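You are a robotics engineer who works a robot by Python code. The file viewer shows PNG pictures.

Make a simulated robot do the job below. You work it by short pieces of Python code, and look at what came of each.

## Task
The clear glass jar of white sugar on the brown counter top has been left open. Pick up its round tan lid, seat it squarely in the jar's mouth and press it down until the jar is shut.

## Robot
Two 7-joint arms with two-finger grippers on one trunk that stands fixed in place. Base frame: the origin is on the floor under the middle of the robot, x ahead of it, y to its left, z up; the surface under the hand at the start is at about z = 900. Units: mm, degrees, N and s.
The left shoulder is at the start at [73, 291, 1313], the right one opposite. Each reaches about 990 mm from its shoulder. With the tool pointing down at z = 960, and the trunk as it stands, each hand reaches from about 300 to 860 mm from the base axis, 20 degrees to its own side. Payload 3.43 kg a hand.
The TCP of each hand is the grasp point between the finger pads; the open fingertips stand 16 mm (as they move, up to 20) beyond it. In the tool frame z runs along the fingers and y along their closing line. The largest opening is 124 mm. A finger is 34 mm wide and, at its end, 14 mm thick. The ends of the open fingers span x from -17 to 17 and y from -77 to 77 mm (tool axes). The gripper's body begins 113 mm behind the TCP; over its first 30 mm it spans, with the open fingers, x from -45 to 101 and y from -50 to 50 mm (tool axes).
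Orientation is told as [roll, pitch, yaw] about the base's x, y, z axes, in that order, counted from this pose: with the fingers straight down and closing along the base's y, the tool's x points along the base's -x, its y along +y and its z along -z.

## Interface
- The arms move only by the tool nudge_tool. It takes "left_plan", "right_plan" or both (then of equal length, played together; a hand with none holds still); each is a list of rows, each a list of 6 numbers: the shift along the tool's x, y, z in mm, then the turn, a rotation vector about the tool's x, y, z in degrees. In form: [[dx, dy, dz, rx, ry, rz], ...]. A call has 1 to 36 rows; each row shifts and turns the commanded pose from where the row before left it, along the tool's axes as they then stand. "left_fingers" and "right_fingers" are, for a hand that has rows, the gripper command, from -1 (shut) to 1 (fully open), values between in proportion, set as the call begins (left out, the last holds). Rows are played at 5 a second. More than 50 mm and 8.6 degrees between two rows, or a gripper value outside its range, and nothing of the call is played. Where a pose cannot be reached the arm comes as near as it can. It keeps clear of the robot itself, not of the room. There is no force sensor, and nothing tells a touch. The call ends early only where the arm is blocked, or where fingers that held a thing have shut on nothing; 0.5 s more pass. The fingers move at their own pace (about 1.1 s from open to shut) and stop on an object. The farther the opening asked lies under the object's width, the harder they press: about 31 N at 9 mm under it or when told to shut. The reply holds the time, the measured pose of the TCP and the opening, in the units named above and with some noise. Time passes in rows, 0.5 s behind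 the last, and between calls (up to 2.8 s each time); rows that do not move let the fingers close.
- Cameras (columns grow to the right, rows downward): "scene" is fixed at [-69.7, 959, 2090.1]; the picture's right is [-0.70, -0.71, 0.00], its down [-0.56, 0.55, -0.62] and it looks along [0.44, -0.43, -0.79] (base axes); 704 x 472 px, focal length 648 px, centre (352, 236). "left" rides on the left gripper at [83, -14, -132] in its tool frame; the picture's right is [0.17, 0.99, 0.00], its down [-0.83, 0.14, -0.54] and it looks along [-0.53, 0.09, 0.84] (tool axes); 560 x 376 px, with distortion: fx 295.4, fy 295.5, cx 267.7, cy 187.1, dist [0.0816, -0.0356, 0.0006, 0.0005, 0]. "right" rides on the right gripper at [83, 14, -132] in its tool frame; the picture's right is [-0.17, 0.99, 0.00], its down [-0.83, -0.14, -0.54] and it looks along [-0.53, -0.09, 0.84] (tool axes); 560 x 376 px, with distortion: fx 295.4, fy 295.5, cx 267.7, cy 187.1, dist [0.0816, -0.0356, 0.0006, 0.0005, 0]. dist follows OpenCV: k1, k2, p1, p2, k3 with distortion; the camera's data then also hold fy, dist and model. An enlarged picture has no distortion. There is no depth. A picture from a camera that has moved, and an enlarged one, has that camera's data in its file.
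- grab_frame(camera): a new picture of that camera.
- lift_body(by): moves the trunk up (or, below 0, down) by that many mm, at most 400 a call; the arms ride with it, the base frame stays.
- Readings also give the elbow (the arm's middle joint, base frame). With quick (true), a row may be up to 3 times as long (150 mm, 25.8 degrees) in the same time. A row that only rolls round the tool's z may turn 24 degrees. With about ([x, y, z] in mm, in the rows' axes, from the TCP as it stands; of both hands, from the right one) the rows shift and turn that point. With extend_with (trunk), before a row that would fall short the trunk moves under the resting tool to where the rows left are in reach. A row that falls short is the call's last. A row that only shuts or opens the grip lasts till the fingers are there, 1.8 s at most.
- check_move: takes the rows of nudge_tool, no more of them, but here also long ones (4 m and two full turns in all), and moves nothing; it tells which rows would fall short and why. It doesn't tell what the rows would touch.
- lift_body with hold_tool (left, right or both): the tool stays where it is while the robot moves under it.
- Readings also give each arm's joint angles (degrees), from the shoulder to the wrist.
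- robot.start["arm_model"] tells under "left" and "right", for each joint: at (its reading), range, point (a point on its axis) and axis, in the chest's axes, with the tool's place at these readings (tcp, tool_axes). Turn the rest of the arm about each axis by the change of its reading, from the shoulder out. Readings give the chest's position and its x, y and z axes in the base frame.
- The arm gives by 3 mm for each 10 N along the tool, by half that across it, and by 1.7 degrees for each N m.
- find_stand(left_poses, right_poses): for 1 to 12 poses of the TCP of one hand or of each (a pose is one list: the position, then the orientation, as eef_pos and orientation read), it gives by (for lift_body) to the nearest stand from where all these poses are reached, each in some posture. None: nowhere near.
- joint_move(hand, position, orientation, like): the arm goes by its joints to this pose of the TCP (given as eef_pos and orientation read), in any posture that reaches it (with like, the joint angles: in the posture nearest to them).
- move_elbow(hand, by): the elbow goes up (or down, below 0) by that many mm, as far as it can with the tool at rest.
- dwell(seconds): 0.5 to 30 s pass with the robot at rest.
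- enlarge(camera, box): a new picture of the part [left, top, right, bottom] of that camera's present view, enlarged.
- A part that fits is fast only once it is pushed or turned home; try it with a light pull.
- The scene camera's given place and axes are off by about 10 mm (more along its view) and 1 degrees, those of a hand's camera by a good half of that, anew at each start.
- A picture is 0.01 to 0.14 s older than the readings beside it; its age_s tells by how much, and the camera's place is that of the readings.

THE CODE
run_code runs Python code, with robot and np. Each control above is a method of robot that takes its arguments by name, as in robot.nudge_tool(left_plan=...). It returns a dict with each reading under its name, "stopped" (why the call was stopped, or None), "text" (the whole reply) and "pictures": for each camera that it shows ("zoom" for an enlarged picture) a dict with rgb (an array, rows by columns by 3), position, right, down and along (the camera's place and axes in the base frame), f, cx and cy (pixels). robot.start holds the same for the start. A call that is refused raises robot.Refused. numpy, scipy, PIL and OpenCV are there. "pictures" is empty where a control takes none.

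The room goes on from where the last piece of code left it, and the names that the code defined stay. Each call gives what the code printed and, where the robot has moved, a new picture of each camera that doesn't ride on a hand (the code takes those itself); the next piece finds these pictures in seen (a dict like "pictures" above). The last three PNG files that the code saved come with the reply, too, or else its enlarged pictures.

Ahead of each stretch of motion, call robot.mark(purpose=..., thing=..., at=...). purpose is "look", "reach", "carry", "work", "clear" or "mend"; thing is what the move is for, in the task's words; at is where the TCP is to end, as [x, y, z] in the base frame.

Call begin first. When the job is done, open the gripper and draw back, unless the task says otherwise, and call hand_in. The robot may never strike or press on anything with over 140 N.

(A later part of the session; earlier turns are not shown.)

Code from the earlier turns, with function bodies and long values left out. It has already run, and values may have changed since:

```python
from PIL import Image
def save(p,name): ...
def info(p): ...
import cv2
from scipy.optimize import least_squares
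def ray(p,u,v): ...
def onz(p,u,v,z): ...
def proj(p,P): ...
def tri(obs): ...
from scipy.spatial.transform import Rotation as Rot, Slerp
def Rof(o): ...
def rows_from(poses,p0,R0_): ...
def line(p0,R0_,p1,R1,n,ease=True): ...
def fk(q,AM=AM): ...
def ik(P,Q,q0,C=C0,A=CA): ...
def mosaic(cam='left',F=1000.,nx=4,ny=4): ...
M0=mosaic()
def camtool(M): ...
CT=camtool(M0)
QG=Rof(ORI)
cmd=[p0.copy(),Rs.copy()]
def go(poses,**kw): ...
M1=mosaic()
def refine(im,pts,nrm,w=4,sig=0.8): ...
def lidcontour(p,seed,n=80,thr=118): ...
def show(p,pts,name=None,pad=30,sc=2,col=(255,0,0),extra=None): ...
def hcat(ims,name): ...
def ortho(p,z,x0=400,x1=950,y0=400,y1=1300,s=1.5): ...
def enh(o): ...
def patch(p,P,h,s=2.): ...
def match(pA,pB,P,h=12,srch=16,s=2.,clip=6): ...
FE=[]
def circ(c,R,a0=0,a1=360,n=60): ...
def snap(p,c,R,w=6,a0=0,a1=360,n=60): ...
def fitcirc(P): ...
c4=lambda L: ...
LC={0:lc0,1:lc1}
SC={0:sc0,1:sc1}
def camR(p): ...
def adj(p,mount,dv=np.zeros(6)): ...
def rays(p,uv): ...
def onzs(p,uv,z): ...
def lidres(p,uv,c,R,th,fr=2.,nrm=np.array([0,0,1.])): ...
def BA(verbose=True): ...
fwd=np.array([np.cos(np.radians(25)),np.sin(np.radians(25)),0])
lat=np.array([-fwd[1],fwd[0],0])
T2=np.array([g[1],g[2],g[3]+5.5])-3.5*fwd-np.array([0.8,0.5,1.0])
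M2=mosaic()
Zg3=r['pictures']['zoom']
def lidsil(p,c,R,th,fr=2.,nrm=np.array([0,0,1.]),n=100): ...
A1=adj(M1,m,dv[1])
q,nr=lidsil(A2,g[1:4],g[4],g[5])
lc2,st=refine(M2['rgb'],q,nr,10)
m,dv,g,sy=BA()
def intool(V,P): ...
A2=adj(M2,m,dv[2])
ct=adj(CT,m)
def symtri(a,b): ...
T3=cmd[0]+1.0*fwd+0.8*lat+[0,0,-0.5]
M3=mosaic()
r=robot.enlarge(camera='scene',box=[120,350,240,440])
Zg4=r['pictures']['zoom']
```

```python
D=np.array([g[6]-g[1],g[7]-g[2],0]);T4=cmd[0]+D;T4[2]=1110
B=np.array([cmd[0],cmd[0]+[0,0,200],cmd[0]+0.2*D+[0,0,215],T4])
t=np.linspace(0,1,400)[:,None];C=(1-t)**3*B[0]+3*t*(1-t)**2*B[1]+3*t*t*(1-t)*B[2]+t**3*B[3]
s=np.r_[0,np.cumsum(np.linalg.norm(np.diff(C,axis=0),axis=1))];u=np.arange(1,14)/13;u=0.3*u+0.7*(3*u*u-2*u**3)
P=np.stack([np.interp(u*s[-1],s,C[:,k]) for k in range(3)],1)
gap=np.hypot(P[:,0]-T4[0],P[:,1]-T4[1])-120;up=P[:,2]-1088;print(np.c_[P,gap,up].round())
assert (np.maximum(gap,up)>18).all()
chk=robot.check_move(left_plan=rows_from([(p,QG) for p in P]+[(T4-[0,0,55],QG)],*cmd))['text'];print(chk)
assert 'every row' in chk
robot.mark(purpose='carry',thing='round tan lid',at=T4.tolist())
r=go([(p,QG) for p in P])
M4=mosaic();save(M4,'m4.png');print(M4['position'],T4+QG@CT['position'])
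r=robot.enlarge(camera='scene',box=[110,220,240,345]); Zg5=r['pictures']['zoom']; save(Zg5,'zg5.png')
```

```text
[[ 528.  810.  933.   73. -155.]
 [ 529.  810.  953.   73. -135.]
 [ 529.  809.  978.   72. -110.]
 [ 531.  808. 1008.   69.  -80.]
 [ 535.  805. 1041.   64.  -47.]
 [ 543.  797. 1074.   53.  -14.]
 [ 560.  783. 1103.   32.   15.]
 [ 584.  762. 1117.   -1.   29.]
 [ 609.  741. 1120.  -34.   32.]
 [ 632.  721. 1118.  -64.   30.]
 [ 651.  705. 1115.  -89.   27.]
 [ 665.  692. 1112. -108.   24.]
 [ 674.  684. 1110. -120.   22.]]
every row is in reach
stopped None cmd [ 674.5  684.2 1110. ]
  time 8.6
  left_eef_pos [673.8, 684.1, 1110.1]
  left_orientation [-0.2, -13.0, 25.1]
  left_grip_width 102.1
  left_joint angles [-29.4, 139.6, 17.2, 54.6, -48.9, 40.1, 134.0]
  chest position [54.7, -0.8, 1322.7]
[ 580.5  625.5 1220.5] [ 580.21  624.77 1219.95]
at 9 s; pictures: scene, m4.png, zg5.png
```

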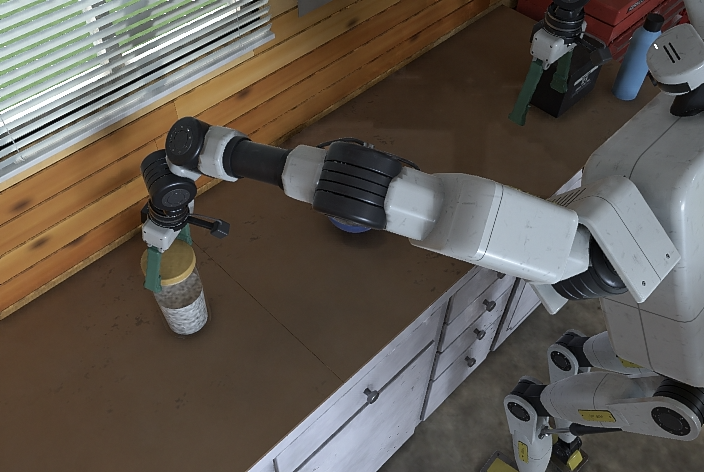

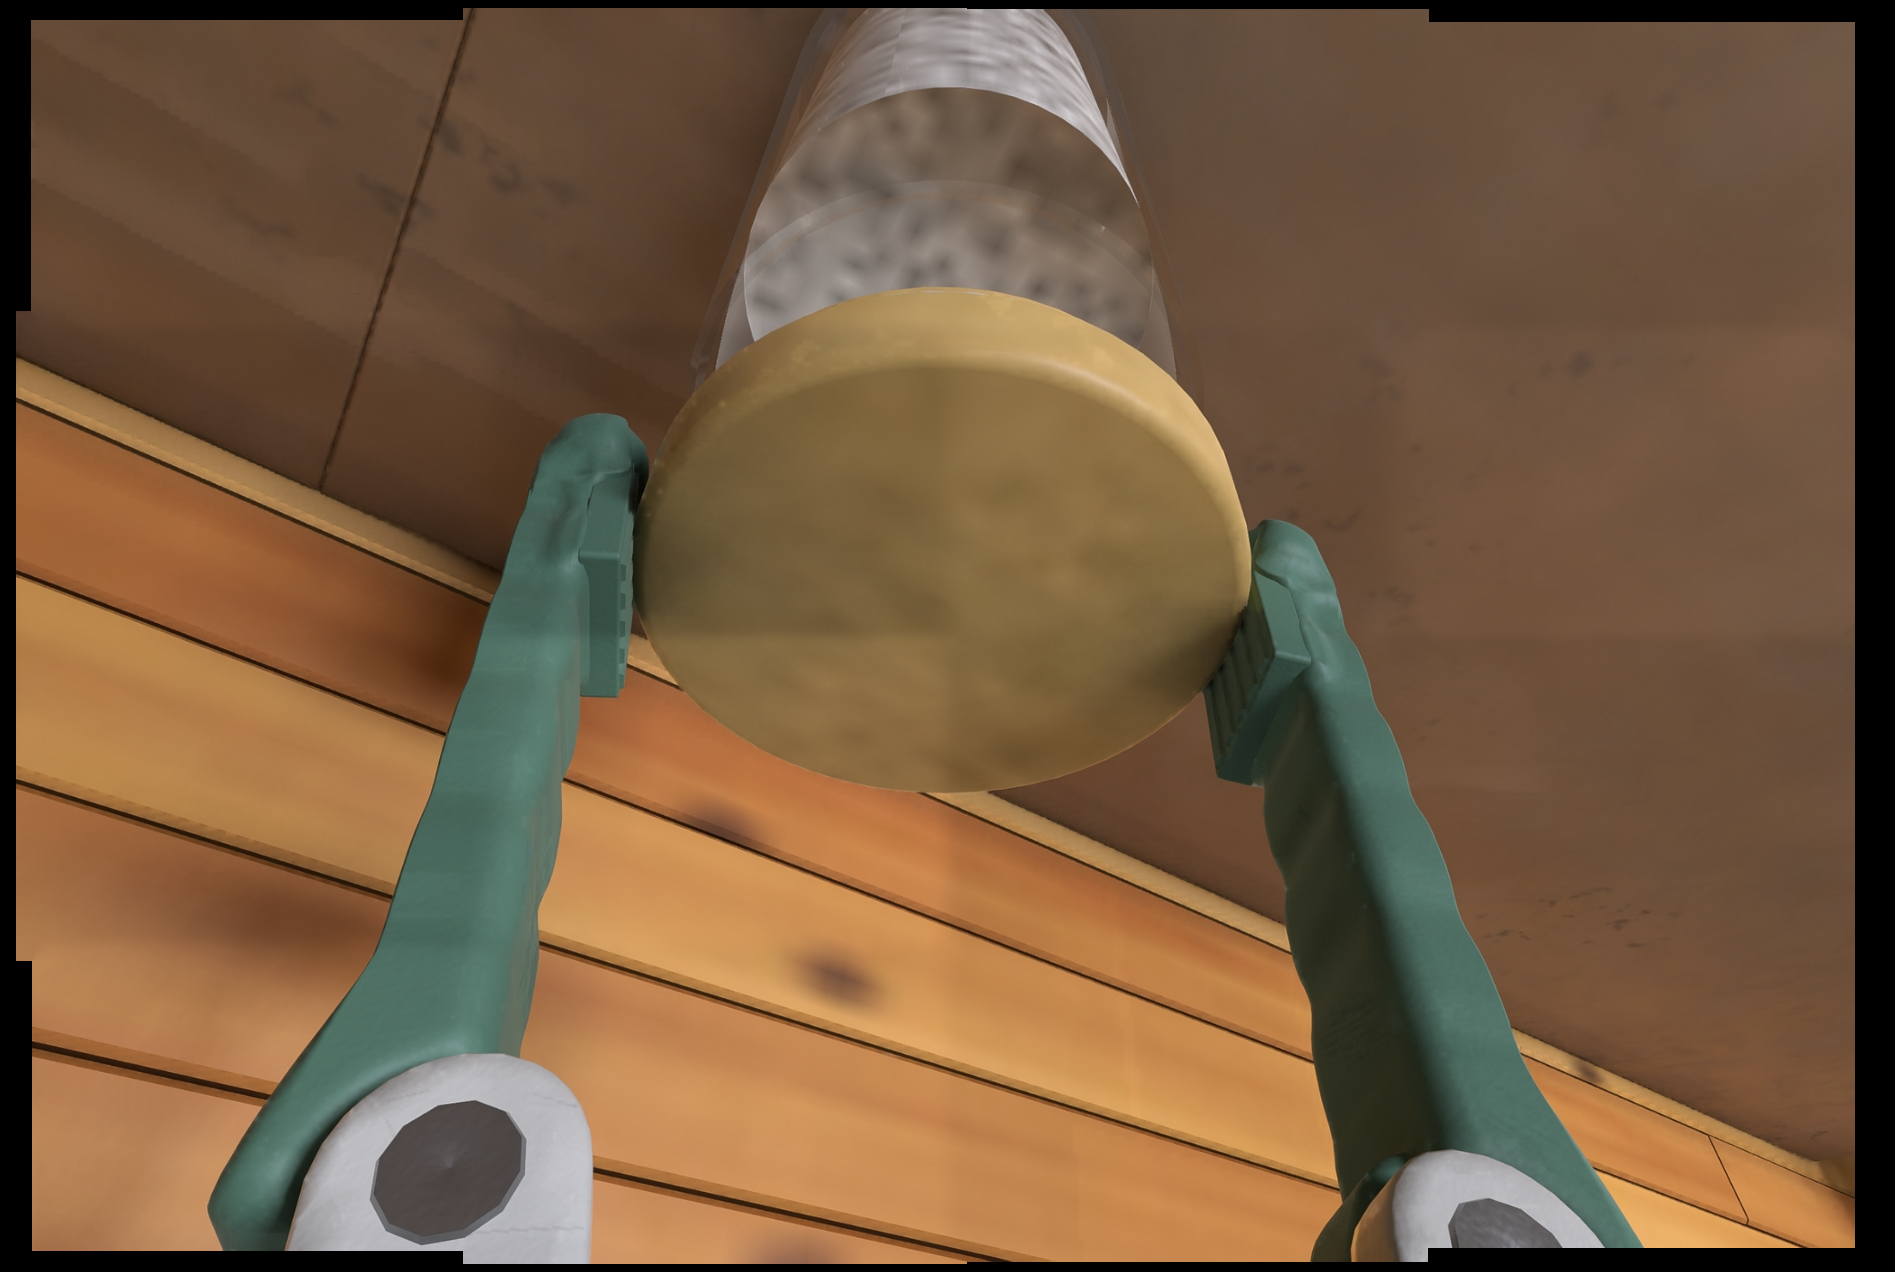

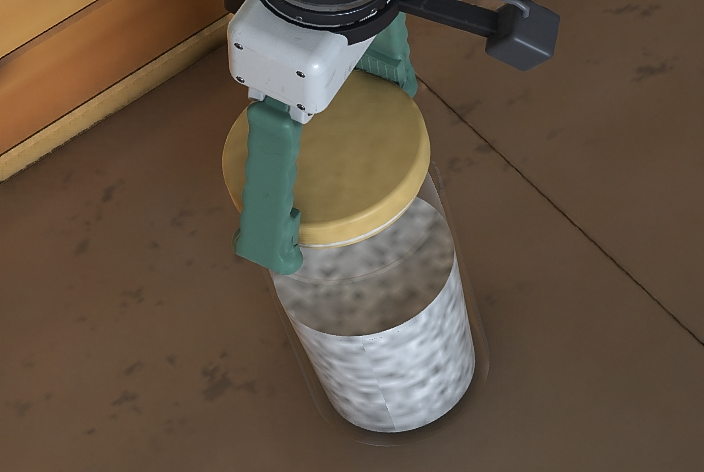

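```python
A0=adj(M0,m,dv[0]);A1=adj(M1,m,dv[1]);A4=adj(M4,m)
for e in FE:
    if e['kind']=='lid':continue
    P=onzs(A1,e['obs'][1],g[0] if e['kind']=='counter' else g[8])[0]
    a,b,c,d=match(A1,A4,P,12,6,clip=6 if e['kind']=='counter' else 30);print(e['kind'],P,round(c,2),d)
    if c>0.8:e['obs'][3]=b
for uv in [(840,708),(790,738),(735,770),(910,608)]:
    P=onzs(A0,np.array(uv),g[0])[0];a,b,c,d=match(A0,A4,P,16,6);print(P,round(c,2),d)
    if c>0.8:FE.append(dict(kind='counter',P=P,obs={0:a,3:b}))
sc4=snap(A4,[g[6],g[7],g[8]],g[9],6,125,305,40);SC[3]=sc4;VIEWS=[M0,M1,M2,M4]
m,dv,g,sy=BA()
A4=adj(M4,m,dv[3]);A2=adj(M2,m,dv[2])
def lidpose(V,c0,free=True,w=8):
    for it in range(2):
        q,nr=lidsil(V,c0,g[4],g[5]);uv,st=refine(V['rgb'],q,nr,w if it==0 else 4)
        uv=uv[st>5]
        nn=lambda x:np.array([x[3],x[4],1])/np.linalg.norm([x[3],x[4],1])
        s=least_squares(lambda x:np.r_[lidres(V,uv,x[:3],g[4],g[5],nrm=nn(x))/0.2,x[3:]*(1 if free else 1e4)],np.r_[c0,0,0],loss='soft_l1',x_scale=[1,1,1,.01,.01]);c0=s.x[:3]
    return s.x[:3],np.degrees(s.x[3:]),np.median(abs(s.fun))*0.2
print('on table',lidpose(A2,g[1:4]),lidpose(A2,g[1:4],False))
print('in hand',lidpose(A4,[g[6],g[7],1106]),lidpose(A4,[g[6],g[7],1106],False))
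print('rot cam4 vs cam2',Rot.from_matrix(camR(A4)@camR(A2).T).as_rotvec(degrees=True))
show(M4,np.vstack([sc4,[[700,420],[1200,420]]]),'e.png',sc=3,extra=np.vstack([proj(A4,circ([g[6],g[7],g[10]],R_,110,320,50)) for R_ in(47.5,50.5)]))
```

```text
counter [607.49 922.34 892.09] 0.97 [0.15 1.5  0.  ]
counter [764.42 829.51 892.09] 0.18 [-6. -4.  0.]
counter [811.69 847.15 892.09] 0.18 [-6.  -1.5  0. ]
counter [ 770.8  1054.96  892.09] 0.65 [0.05 1.34 0.  ]
counter [ 817.08 1267.46  892.09] 0.97 [0.51 1.21 0.  ]
counter [ 871.88 1283.29  892.09] 0.98 [0.63 0.91 0.  ]
counter [ 906.18 1269.05  892.09] 0.28 [ 5.5 -6.   0. ]
counter [ 895.97 1167.32  892.09] 0.08 [4.21 1.27 0.  ]
counter [517.03 740.58 892.09] 0.0 [-6. -6.  0.]
sugar [ 674.73  685.38 1003.92] 0.63 [0.01 0.31 0.  ]
sugar [ 694.69  685.65 1003.92] 0.37 [6. 1. 0.]
sugar [ 654.34  685.28 1003.92] 0.94 [0.76 0.49 0.  ]
sugar [ 674.41  705.47 1003.92] 0.32 [0.58 1.93 0.  ]
sugar [ 674.56  670.42 1003.92] 0.91 [0.51 0.45 0.  ]
counter [702.36 955.75 892.09] 0.88 [-0.05  1.25  0.  ]
counter [640.27 862.58 892.09] 0.59 [-0.1   1.29  0.  ]
[772.14 576.55 892.09] 0.93 [-1.1   1.13  0.  ]
[804.11 545.81 892.09] 0.94 [-1.23  1.1   0.  ]
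[839.97 510.36 892.09] 0.93 [-1.38  1.07  0.  ]
[685.09 609.79 892.09] 0.26 [-2.11  0.3   0.  ]
rms 0.48202264433478204
mount [-4.99  0.2  -2.24 -0.85  0.01 -0.18] [0.36 2.67 3.27 0.1  0.13 0.08]
cam in tool [  83.2   -19.09 -134.  ]
[[ 0.19  0.19  0.01  0.06  0.07  0.04]
 [ 0.3   0.63  0.08  0.02 -0.01 -0.08]
 [-0.27 -0.34 -0.11  0.03  0.01  0.  ]
 [-0.21 -0.39  0.02 -0.07 -0.1   0.07]]
zc,lx,ly,lz,lR,lt,jx,jy,sz,sR,rz,rR
[ 893.29  531.81  811.83  918.67   50.01   16.36  677.93  685.7  1004.99   47.41 1058.96   48.99]
[3.79 1.99 1.44 3.74 0.14 0.35 2.12 1.49 3.65 0.13 3.67 0.38]
[[ 12.    54.87 -17.52]
 [ 12.21  59.8  -19.03]
 [ 12.9   61.77   7.07]]
on table (array([531.83, 811.82, 918.4 ]), array([-0.24, -0.2 ]), np.float64(0.05300629855914041)) (array([531.77, 811.8 , 918.63]), array([-0., -0.]), np.float64(0.0731653804089486))
in hand (array([ 678.3 ,  686.14, 1107.41]), array([-0.32, -0.07]), np.float64(0.10694086284867499)) (array([ 678.29,  686.06, 1107.6 ]), array([-0., -0.]), np.float64(0.08051383770233))
rot cam4 vs cam2 [-0.3  -0.29  0.28]
at 9 s; pictures: e.png
```

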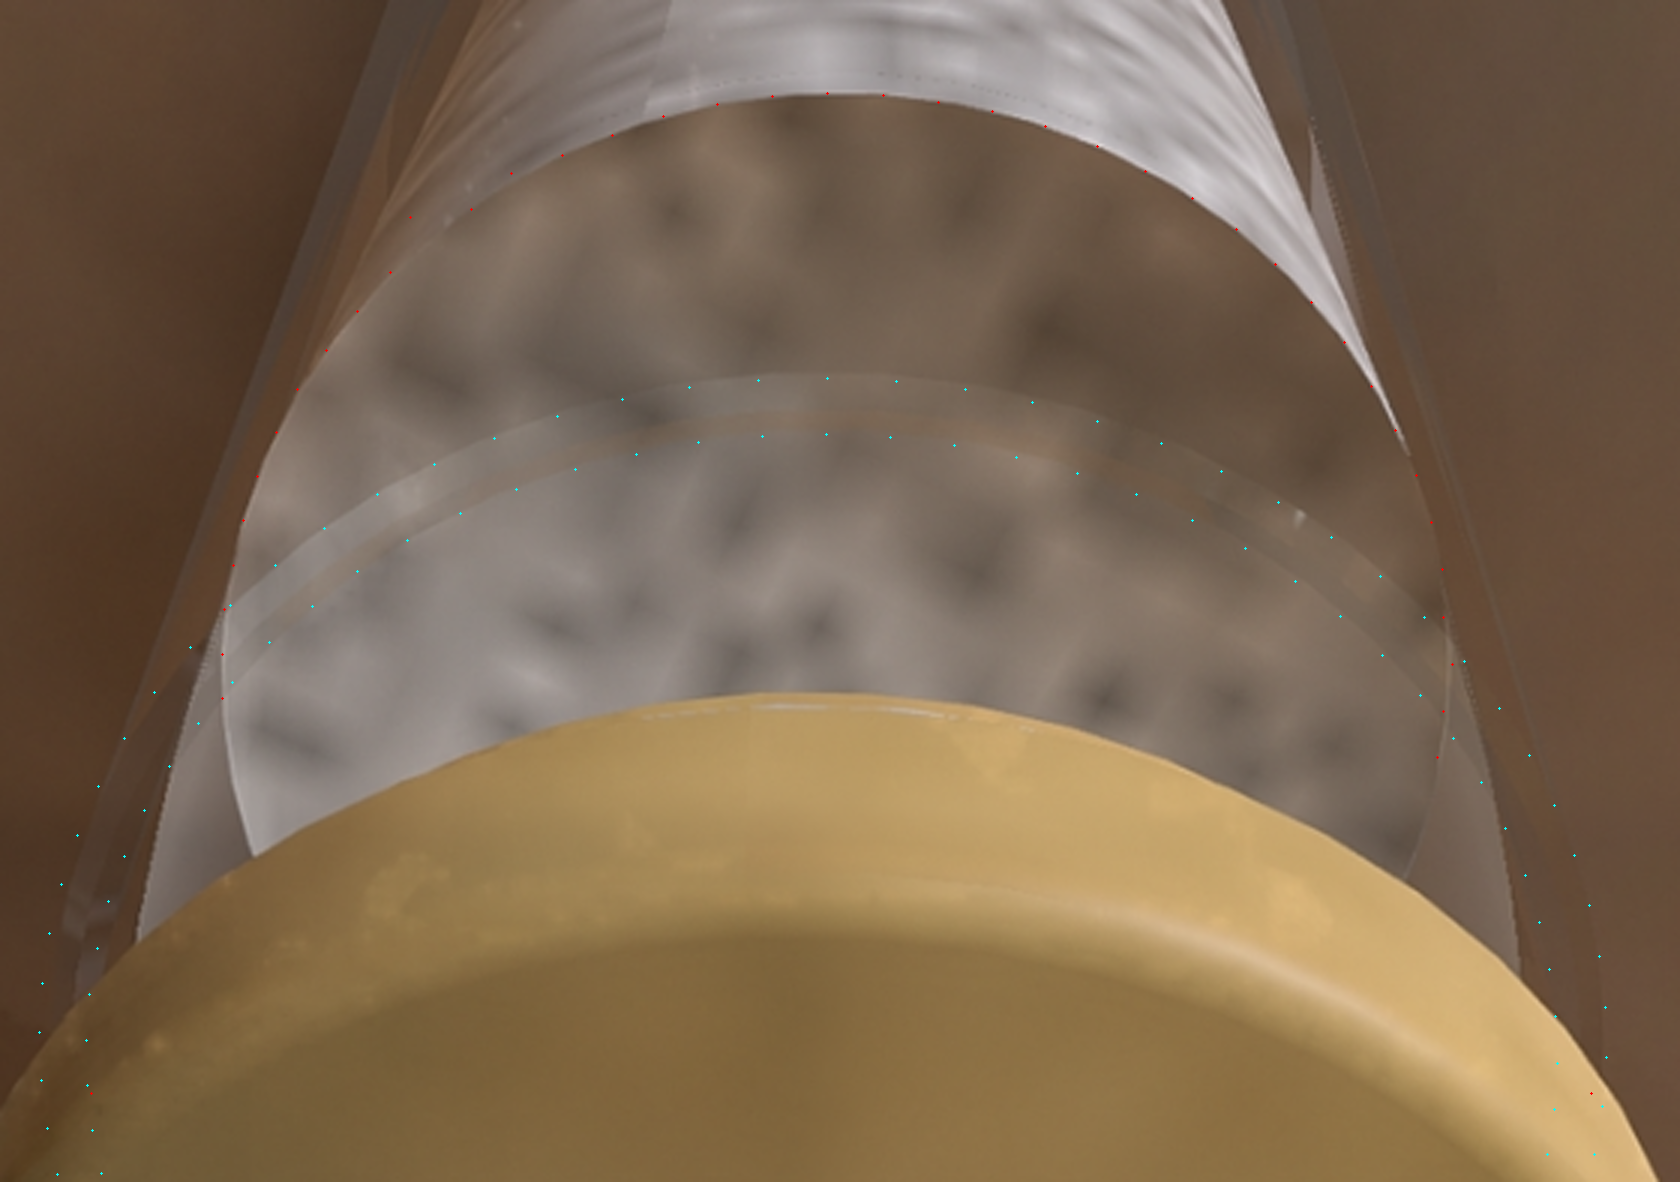

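```python
T5=cmd[0]+[-0.4,-0.4,-32]
robot.mark(purpose='carry',thing='round tan lid',at=T5.tolist())
r=go([(np.array([T5[0],T5[1],z]),QG) for z in (1103,1095,1089,1085,1081.5,1078)])
M5=mosaic();save(M5,'m5.png');print(M5['position'],T5+QG@CT['position'])
Zg6=robot.enlarge(camera='scene',box=[110,220,240,345])['pictures']['zoom']; save(Zg6,'zg6.png')
VA=[adj(v,m,d) for v,d in zip(VIEWS,dv)]
CP=[np.mean([onzs(VA[k],uv,g[0])[0] for k,uv in e['obs'].items()],0) for e in FE if e['kind']=='counter' and 3 in e['obs']]
def locate(M,zl):
    A=adj(M,m);obs=[]
    for P in CP:
        a,b,c,d=match(A4,A,P,14,10)
        if c>0.8:obs.append((P,b))
    s=least_squares(lambda d:np.r_[d[:3]/0.7,d[3:]/0.12,np.concatenate([(proj(adj(M,m,d),P)[0]-b)/0.5 for P,b in obs])],np.zeros(6),loss='soft_l1')
    A=adj(M,m,s.x);print('n',len(obs),'dv',s.x,'cam',A['position'])
    sc=snap(A,[g[6],g[7],g[8]],g[9],8,125,305,50);P=onzs(A,sc,g[8])
    print('jar',fitcirc(P));print('lid',lidpose(A,[g[6],g[7],zl],w=14))
    return A
A5=locate(M5,r['left_eef_pos'][2]-2.7)
```

```text
stopped None cmd [ 674.1  683.8 1078. ]
  time 10.0
  left_eef_pos [674.0, 683.8, 1077.9]
  left_orientation [-0.4, -13.1, 24.9]
  left_grip_width 102.1
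  left_joint angles [-32.0, 138.2, 18.8, 55.8, -47.0, 37.3, 135.2]
  chest position [54.8, -0.8, 1322.7]
[ 579.5  625.4 1189.1] [ 579.81  624.37 1187.95]
n 7 dv [ 0.08  0.27  0.32  0.02 -0.06 -0.07] cam [ 581.15  620.8  1191.35]
jar (array([677.84, 685.86,  47.41]), np.float64(0.0873931530022638))
lid (array([ 677.58,  686.43, 1076.25]), array([-0.39,  0.21]), np.float64(0.08879229599283178))
at 10 s; pictures: scene, m5.png, zg6.png
```

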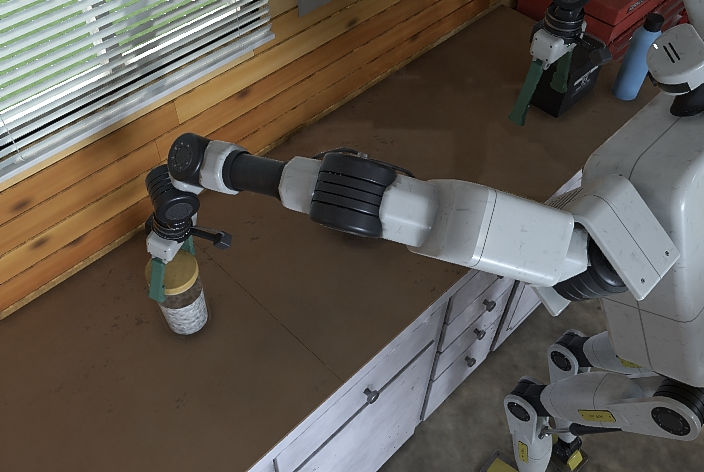

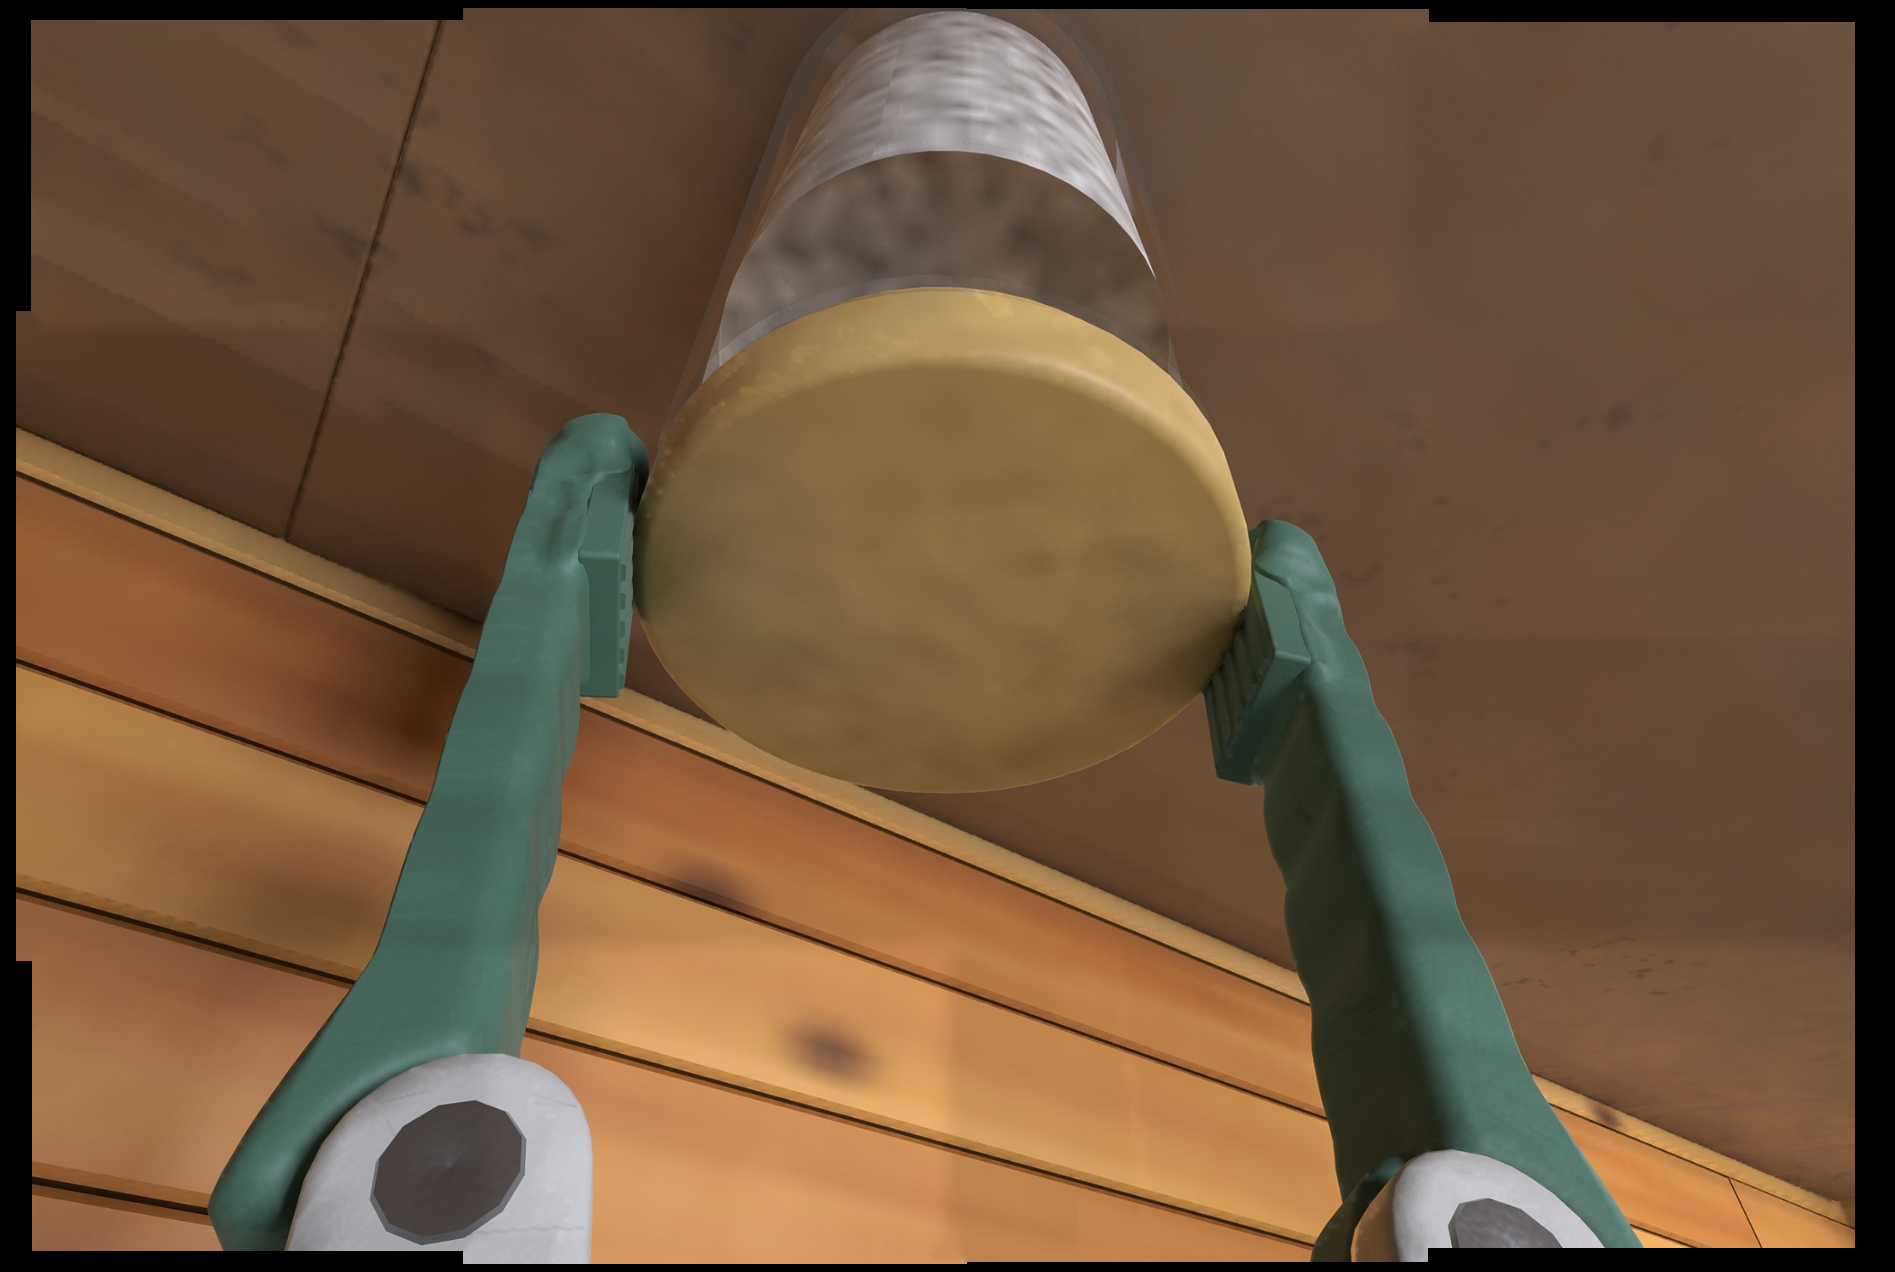

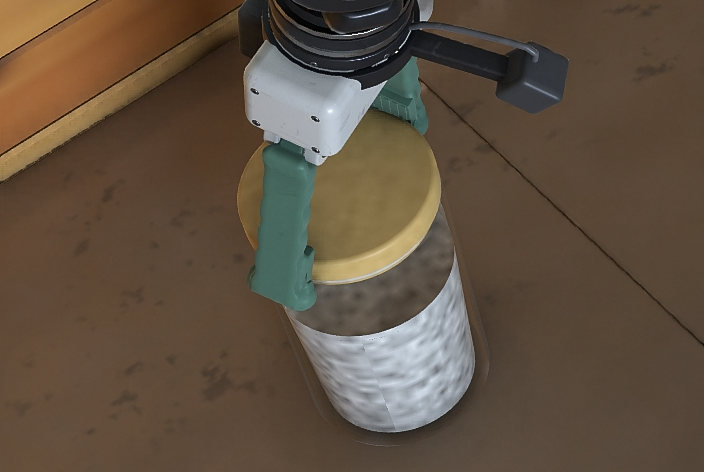

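```python
T6=T5+[0,0,-12]+0.8*fwd
robot.mark(purpose='work',thing='round tan lid',at=T6.tolist())
r=go([(T5+[0,0,-3],QG),(T5+[0,0,-6]+0.2*fwd,QG),(T5+[0,0,-9]+0.5*fwd,QG),(T6,QG)])
M6=mosaic();print(M6['position'],T6+QG@CT['position'])
Zg7=robot.enlarge(camera='scene',box=[110,220,240,345])['pictures']['zoom']; save(Zg7,'zg7.png')
A6=locate(M6,1074)
Image.fromarray(np.vstack([cv2.resize(M['rgb'][120:460,560:1340],None,fx=2,fy=2,interpolation=cv2.INTER_CUBIC) for M in(M5,M6)])).save('f.png')
print(r['text'])
```

```text
stopped None cmd [ 674.8  684.1 1066. ]
  time 11.1
  left_eef_pos [673.9, 683.5, 1075.3]
  left_orientation [0.0, -13.4, 25.0]
  left_grip_width 102.1
  left_joint angles [-32.8, 138.2, 19.1, 55.5, -46.6, 36.7, 135.4]
  chest position [51.3, -2.8, 1323.4]
[ 580.7  624.5 1185.8] [ 580.53  624.71 1175.95]
n 7 dv [-1.77 -0.28 -0.07 -0.04  0.05 -0.03] cam [ 580.49  619.33 1187.63]
jar (array([677.94, 685.98,  47.53]), np.float64(0.08979974173020366))
lid (array([ 677.35,  685.96, 1073.41]), array([-0.43, -0.04]), np.float64(0.09338110280820744))
time: 11.1
left_eef_pos: [673.9, 683.5, 1075.3]
left_orientation: [0.0, -13.4, 25.0]
left_grip_width: 102.1
left_joint angles: [-32.8, 138.2, 19.1, 55.5, -46.6, 36.7, 135.4]
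left_elbow: [338.1, 539.1, 1442.3]
right_eef_pos: [351.1, 13.6, 1305.8]
right_orientation: [0.0, -0.1, -0.1]
right_grip_width: 124.0
right_joint angles: [163.4, 2.4, -84.5, 103.3, -83.5, 47.6, -163.8]
right_elbow: [329.4, -273.5, 1600.2]
left joints allow a turn about the tool's z of: [330.0, -60.0]
trunk travel left (down, up): [-468.0, 123.0]
chest position: [51.3, -2.8, 1323.4]
chest axes: [[0.9002, 0.0007, -0.4354], [0.0, 1.0, 0.0015], [0.4354, -0.0014, 0.9002]]
at 11 s; pictures: scene, zg7.png, f.png
```

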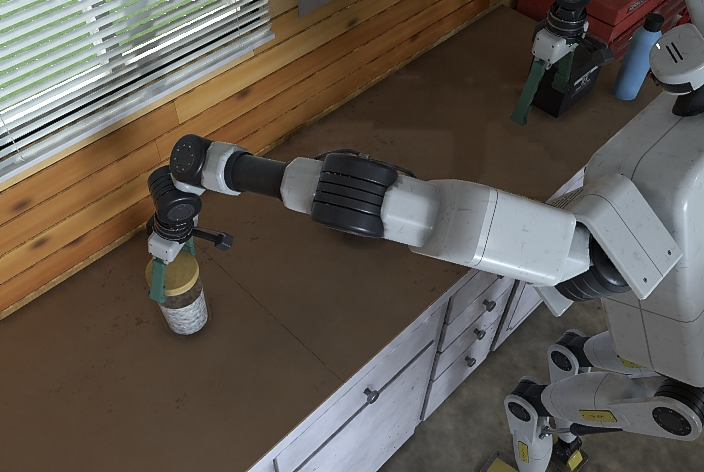

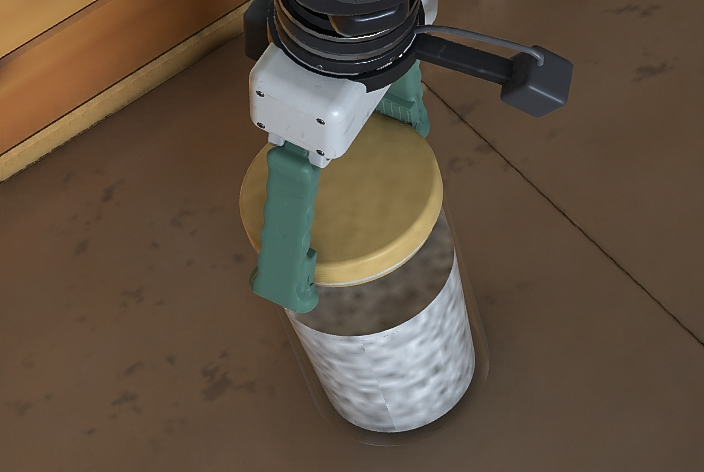

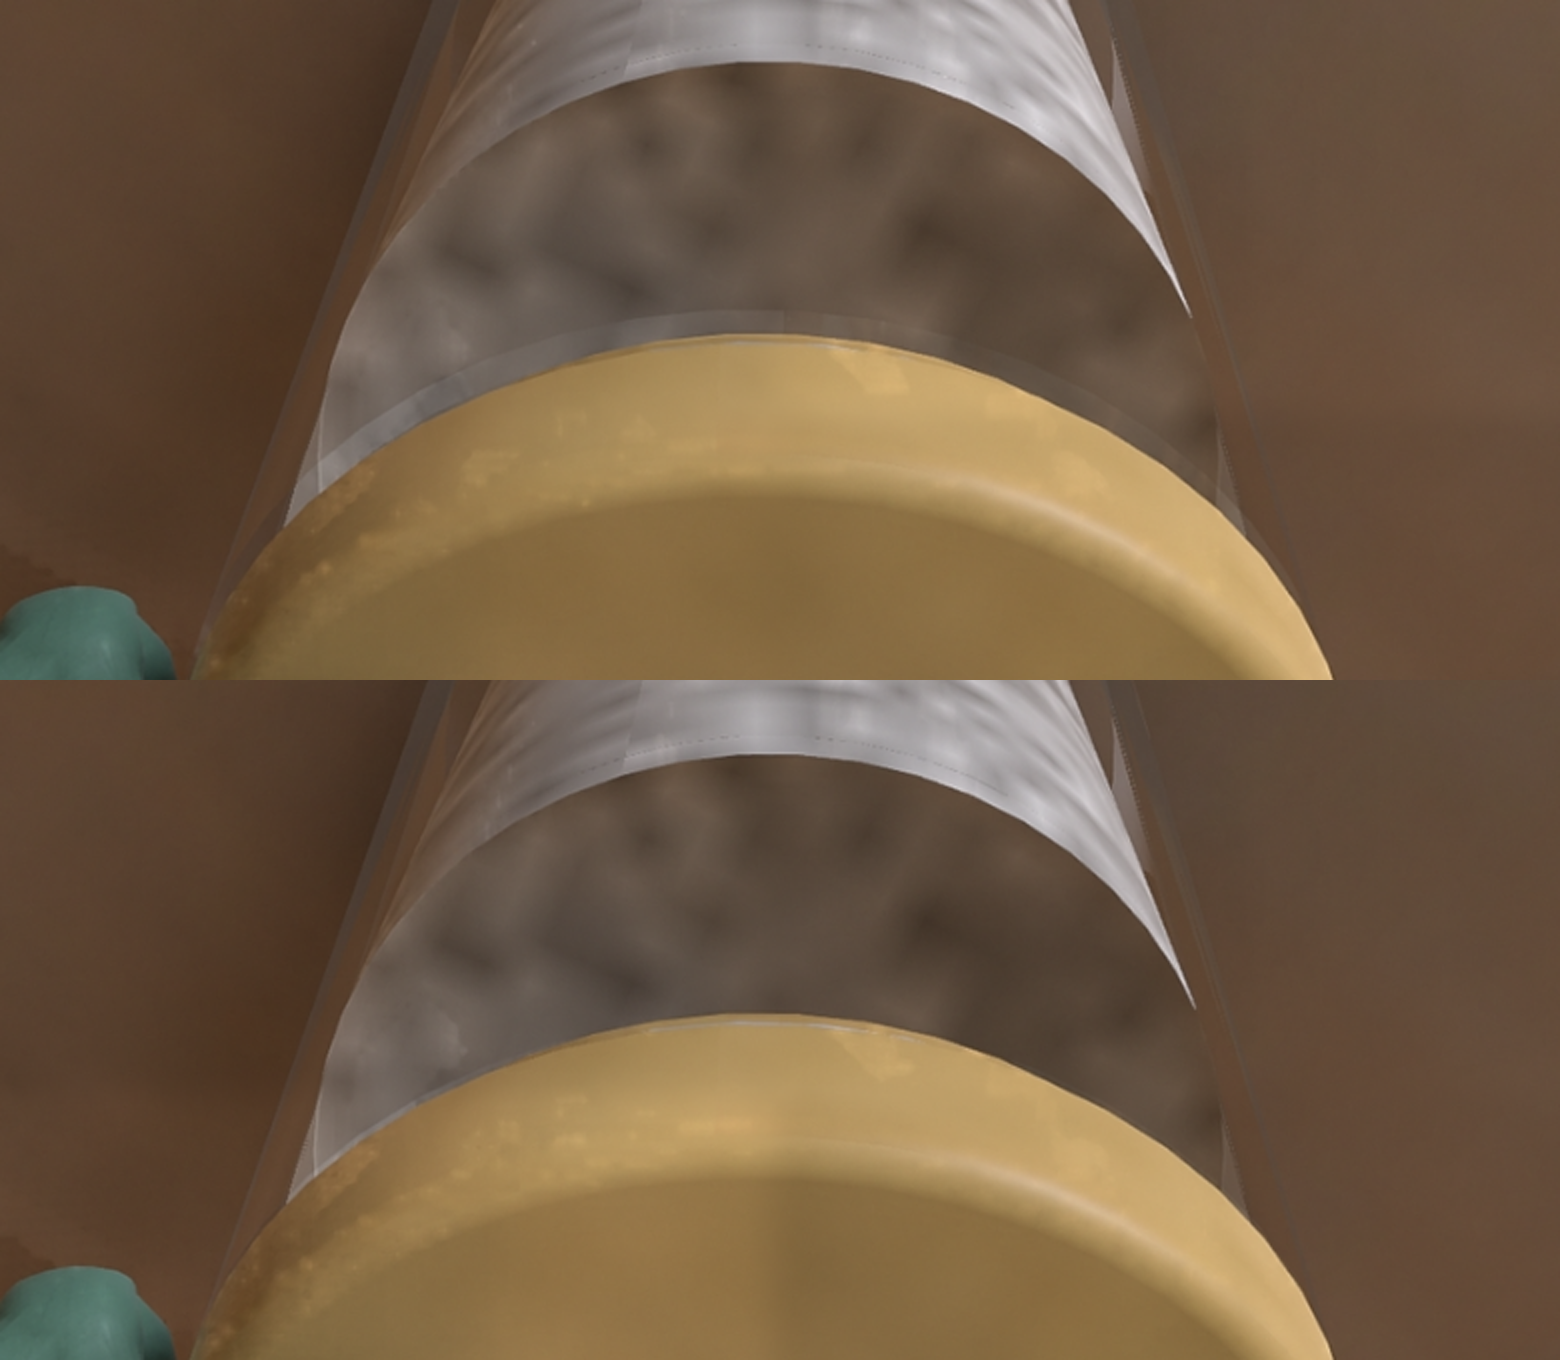

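```python
z1=robot.enlarge(camera='scene',box=[150,258,215,305])['pictures']['zoom'];save(z1,'s1.png')
z2=robot.enlarge(camera='left',box=[185,80,275,150])['pictures']['zoom']
z3=robot.enlarge(camera='left',box=[285,80,375,150])['pictures']['zoom']
hcat([cv2.resize(np.asarray(z['rgb']).astype(np.uint8),None,fx=1.6,fy=1.6,interpolation=cv2.INTER_CUBIC) for z in(z2,z3)],'s2.png')
```

```text
at 11 s; pictures: s1.png, s2.png
```

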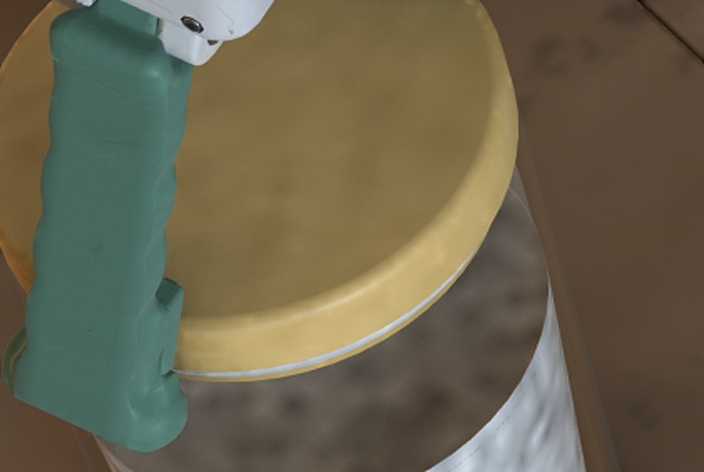

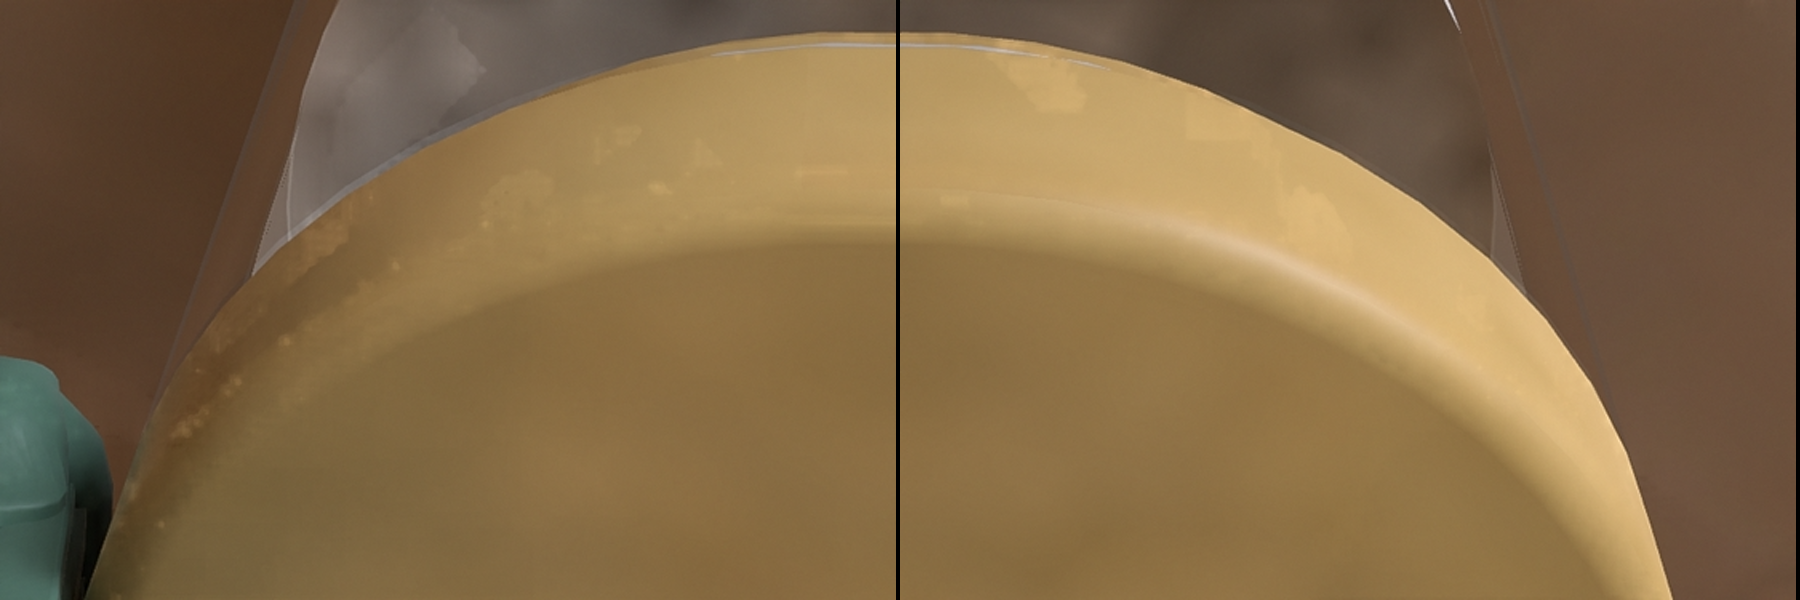

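```python
T7=T5+[0,0,-0.2]
robot.mark(purpose='work',thing='round tan lid',at=T7.tolist())
r=go([(T5+[0,0,-7]+0.4*fwd,QG),(T5+[0,0,-2.5],QG),(T7,QG)])
M7=mosaic();print(M7['position'],T7+QG@CT['position'])
A7=locate(M7,1074)
Image.fromarray(np.vstack([cv2.resize(M['rgb'][120:460,560:1340],None,fx=2,fy=2,interpolation=cv2.INTER_CUBIC) for M in(M5,M7)])).save('f2.png')
save(robot.enlarge(camera='scene',box=[110,220,240,345])['pictures']['zoom'],'zg8.png')
```

```text
stopped None cmd [ 674.1  683.8 1077.8]
  time 12.3
  left_eef_pos [674.1, 683.6, 1078.2]
  left_orientation [0.0, -13.1, 25.0]
  left_grip_width 102.1
  left_joint angles [-32.0, 138.2, 18.9, 56.0, -47.1, 36.8, 135.2]
  chest position [53.2, 0.1, 1323.2]
[ 580.1  625.3 1188.7] [ 579.81  624.37 1187.75]
n 6 dv [-0.43 -0.39 -0.17 -0.06  0.02 -0.05] cam [ 581.24  620.03 1190.43]
jar (array([677.82, 685.9 ,  47.36]), np.float64(0.059669252851549004))
lid (array([ 677.71,  686.32, 1075.82]), array([-0.22,  0.05]), np.float64(0.0927475829064841))
at 12 s; pictures: scene, f2.png, zg8.png
```

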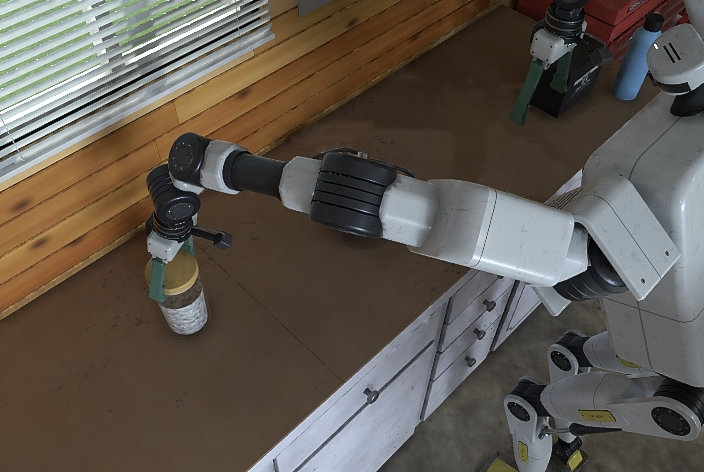

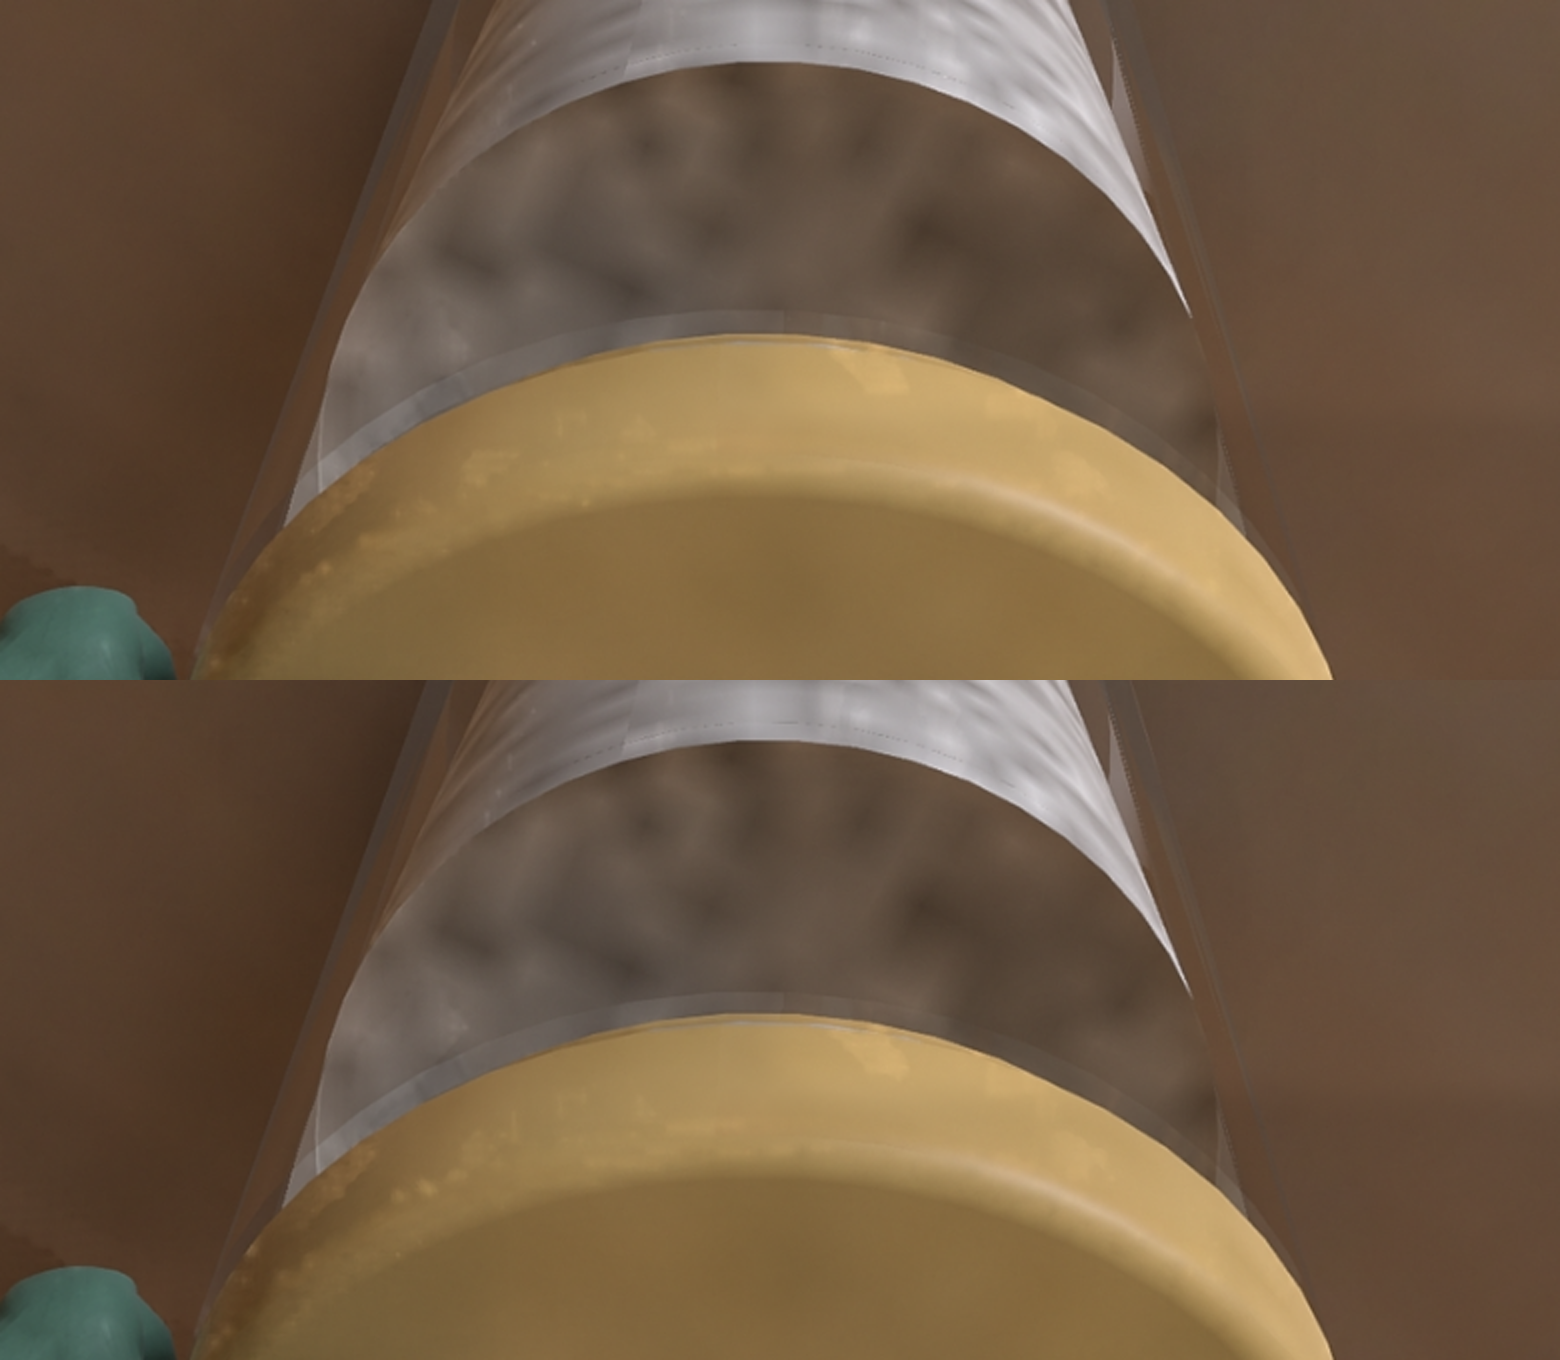

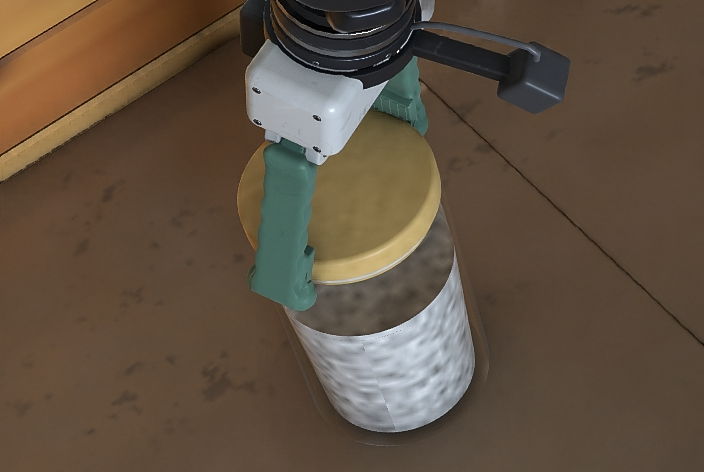

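```python
XY=T5+[0.2,-0.3,0]
def at(z): return np.array([XY[0],XY[1],z])+max(0,1075.4-z)*0.1*fwd
robot.mark(purpose='work',thing='round tan lid',at=at(1060).tolist())
r=go([(at(z),QG) for z in (1087,1097,1100,1093,1085,1079,1074,1069,1064,1060,1060,1060)])
M8=mosaic();print(M8['position'],r['chest axes'])
A8=locate(M8,1074)
Image.fromarray(np.vstack([cv2.resize(M['rgb'][120:460,560:1340],None,fx=2,fy=2,interpolation=cv2.INTER_CUBIC) for M in(M6,M8)])).save('f3.png')
save(robot.enlarge(camera='scene',box=[110,220,240,345])['pictures']['zoom'],'zg9.png')
```

```text
stopped None cmd [ 675.7  684.1 1060. ]
  time 14.8
  left_eef_pos [674.4, 682.7, 1075.0]
  left_orientation [0.2, -13.8, 25.1]
  left_grip_width 102.1
  left_joint angles [-32.9, 138.0, 19.6, 55.7, -46.8, 35.8, 135.4]
  chest position [51.0, -2.1, 1324.1]
[ 579.8  623.9 1185. ] [[0.9006, 0.0008, -0.4346], [0.0, 1.0, 0.0019], [0.4346, -0.0017, 0.9006]]
n 7 dv [-0.78 -0.79 -0.12 -0.11  0.13 -0.01] cam [ 580.58  618.21 1186.76]
jar (array([678.33, 685.85,  47.57]), np.float64(0.07168011005550667))
lid (array([ 677.79,  685.65, 1073.39]), array([-0.23, -0.23]), np.float64(0.1018650411069767))
at 15 s; pictures: scene, f3.png, zg9.png
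```

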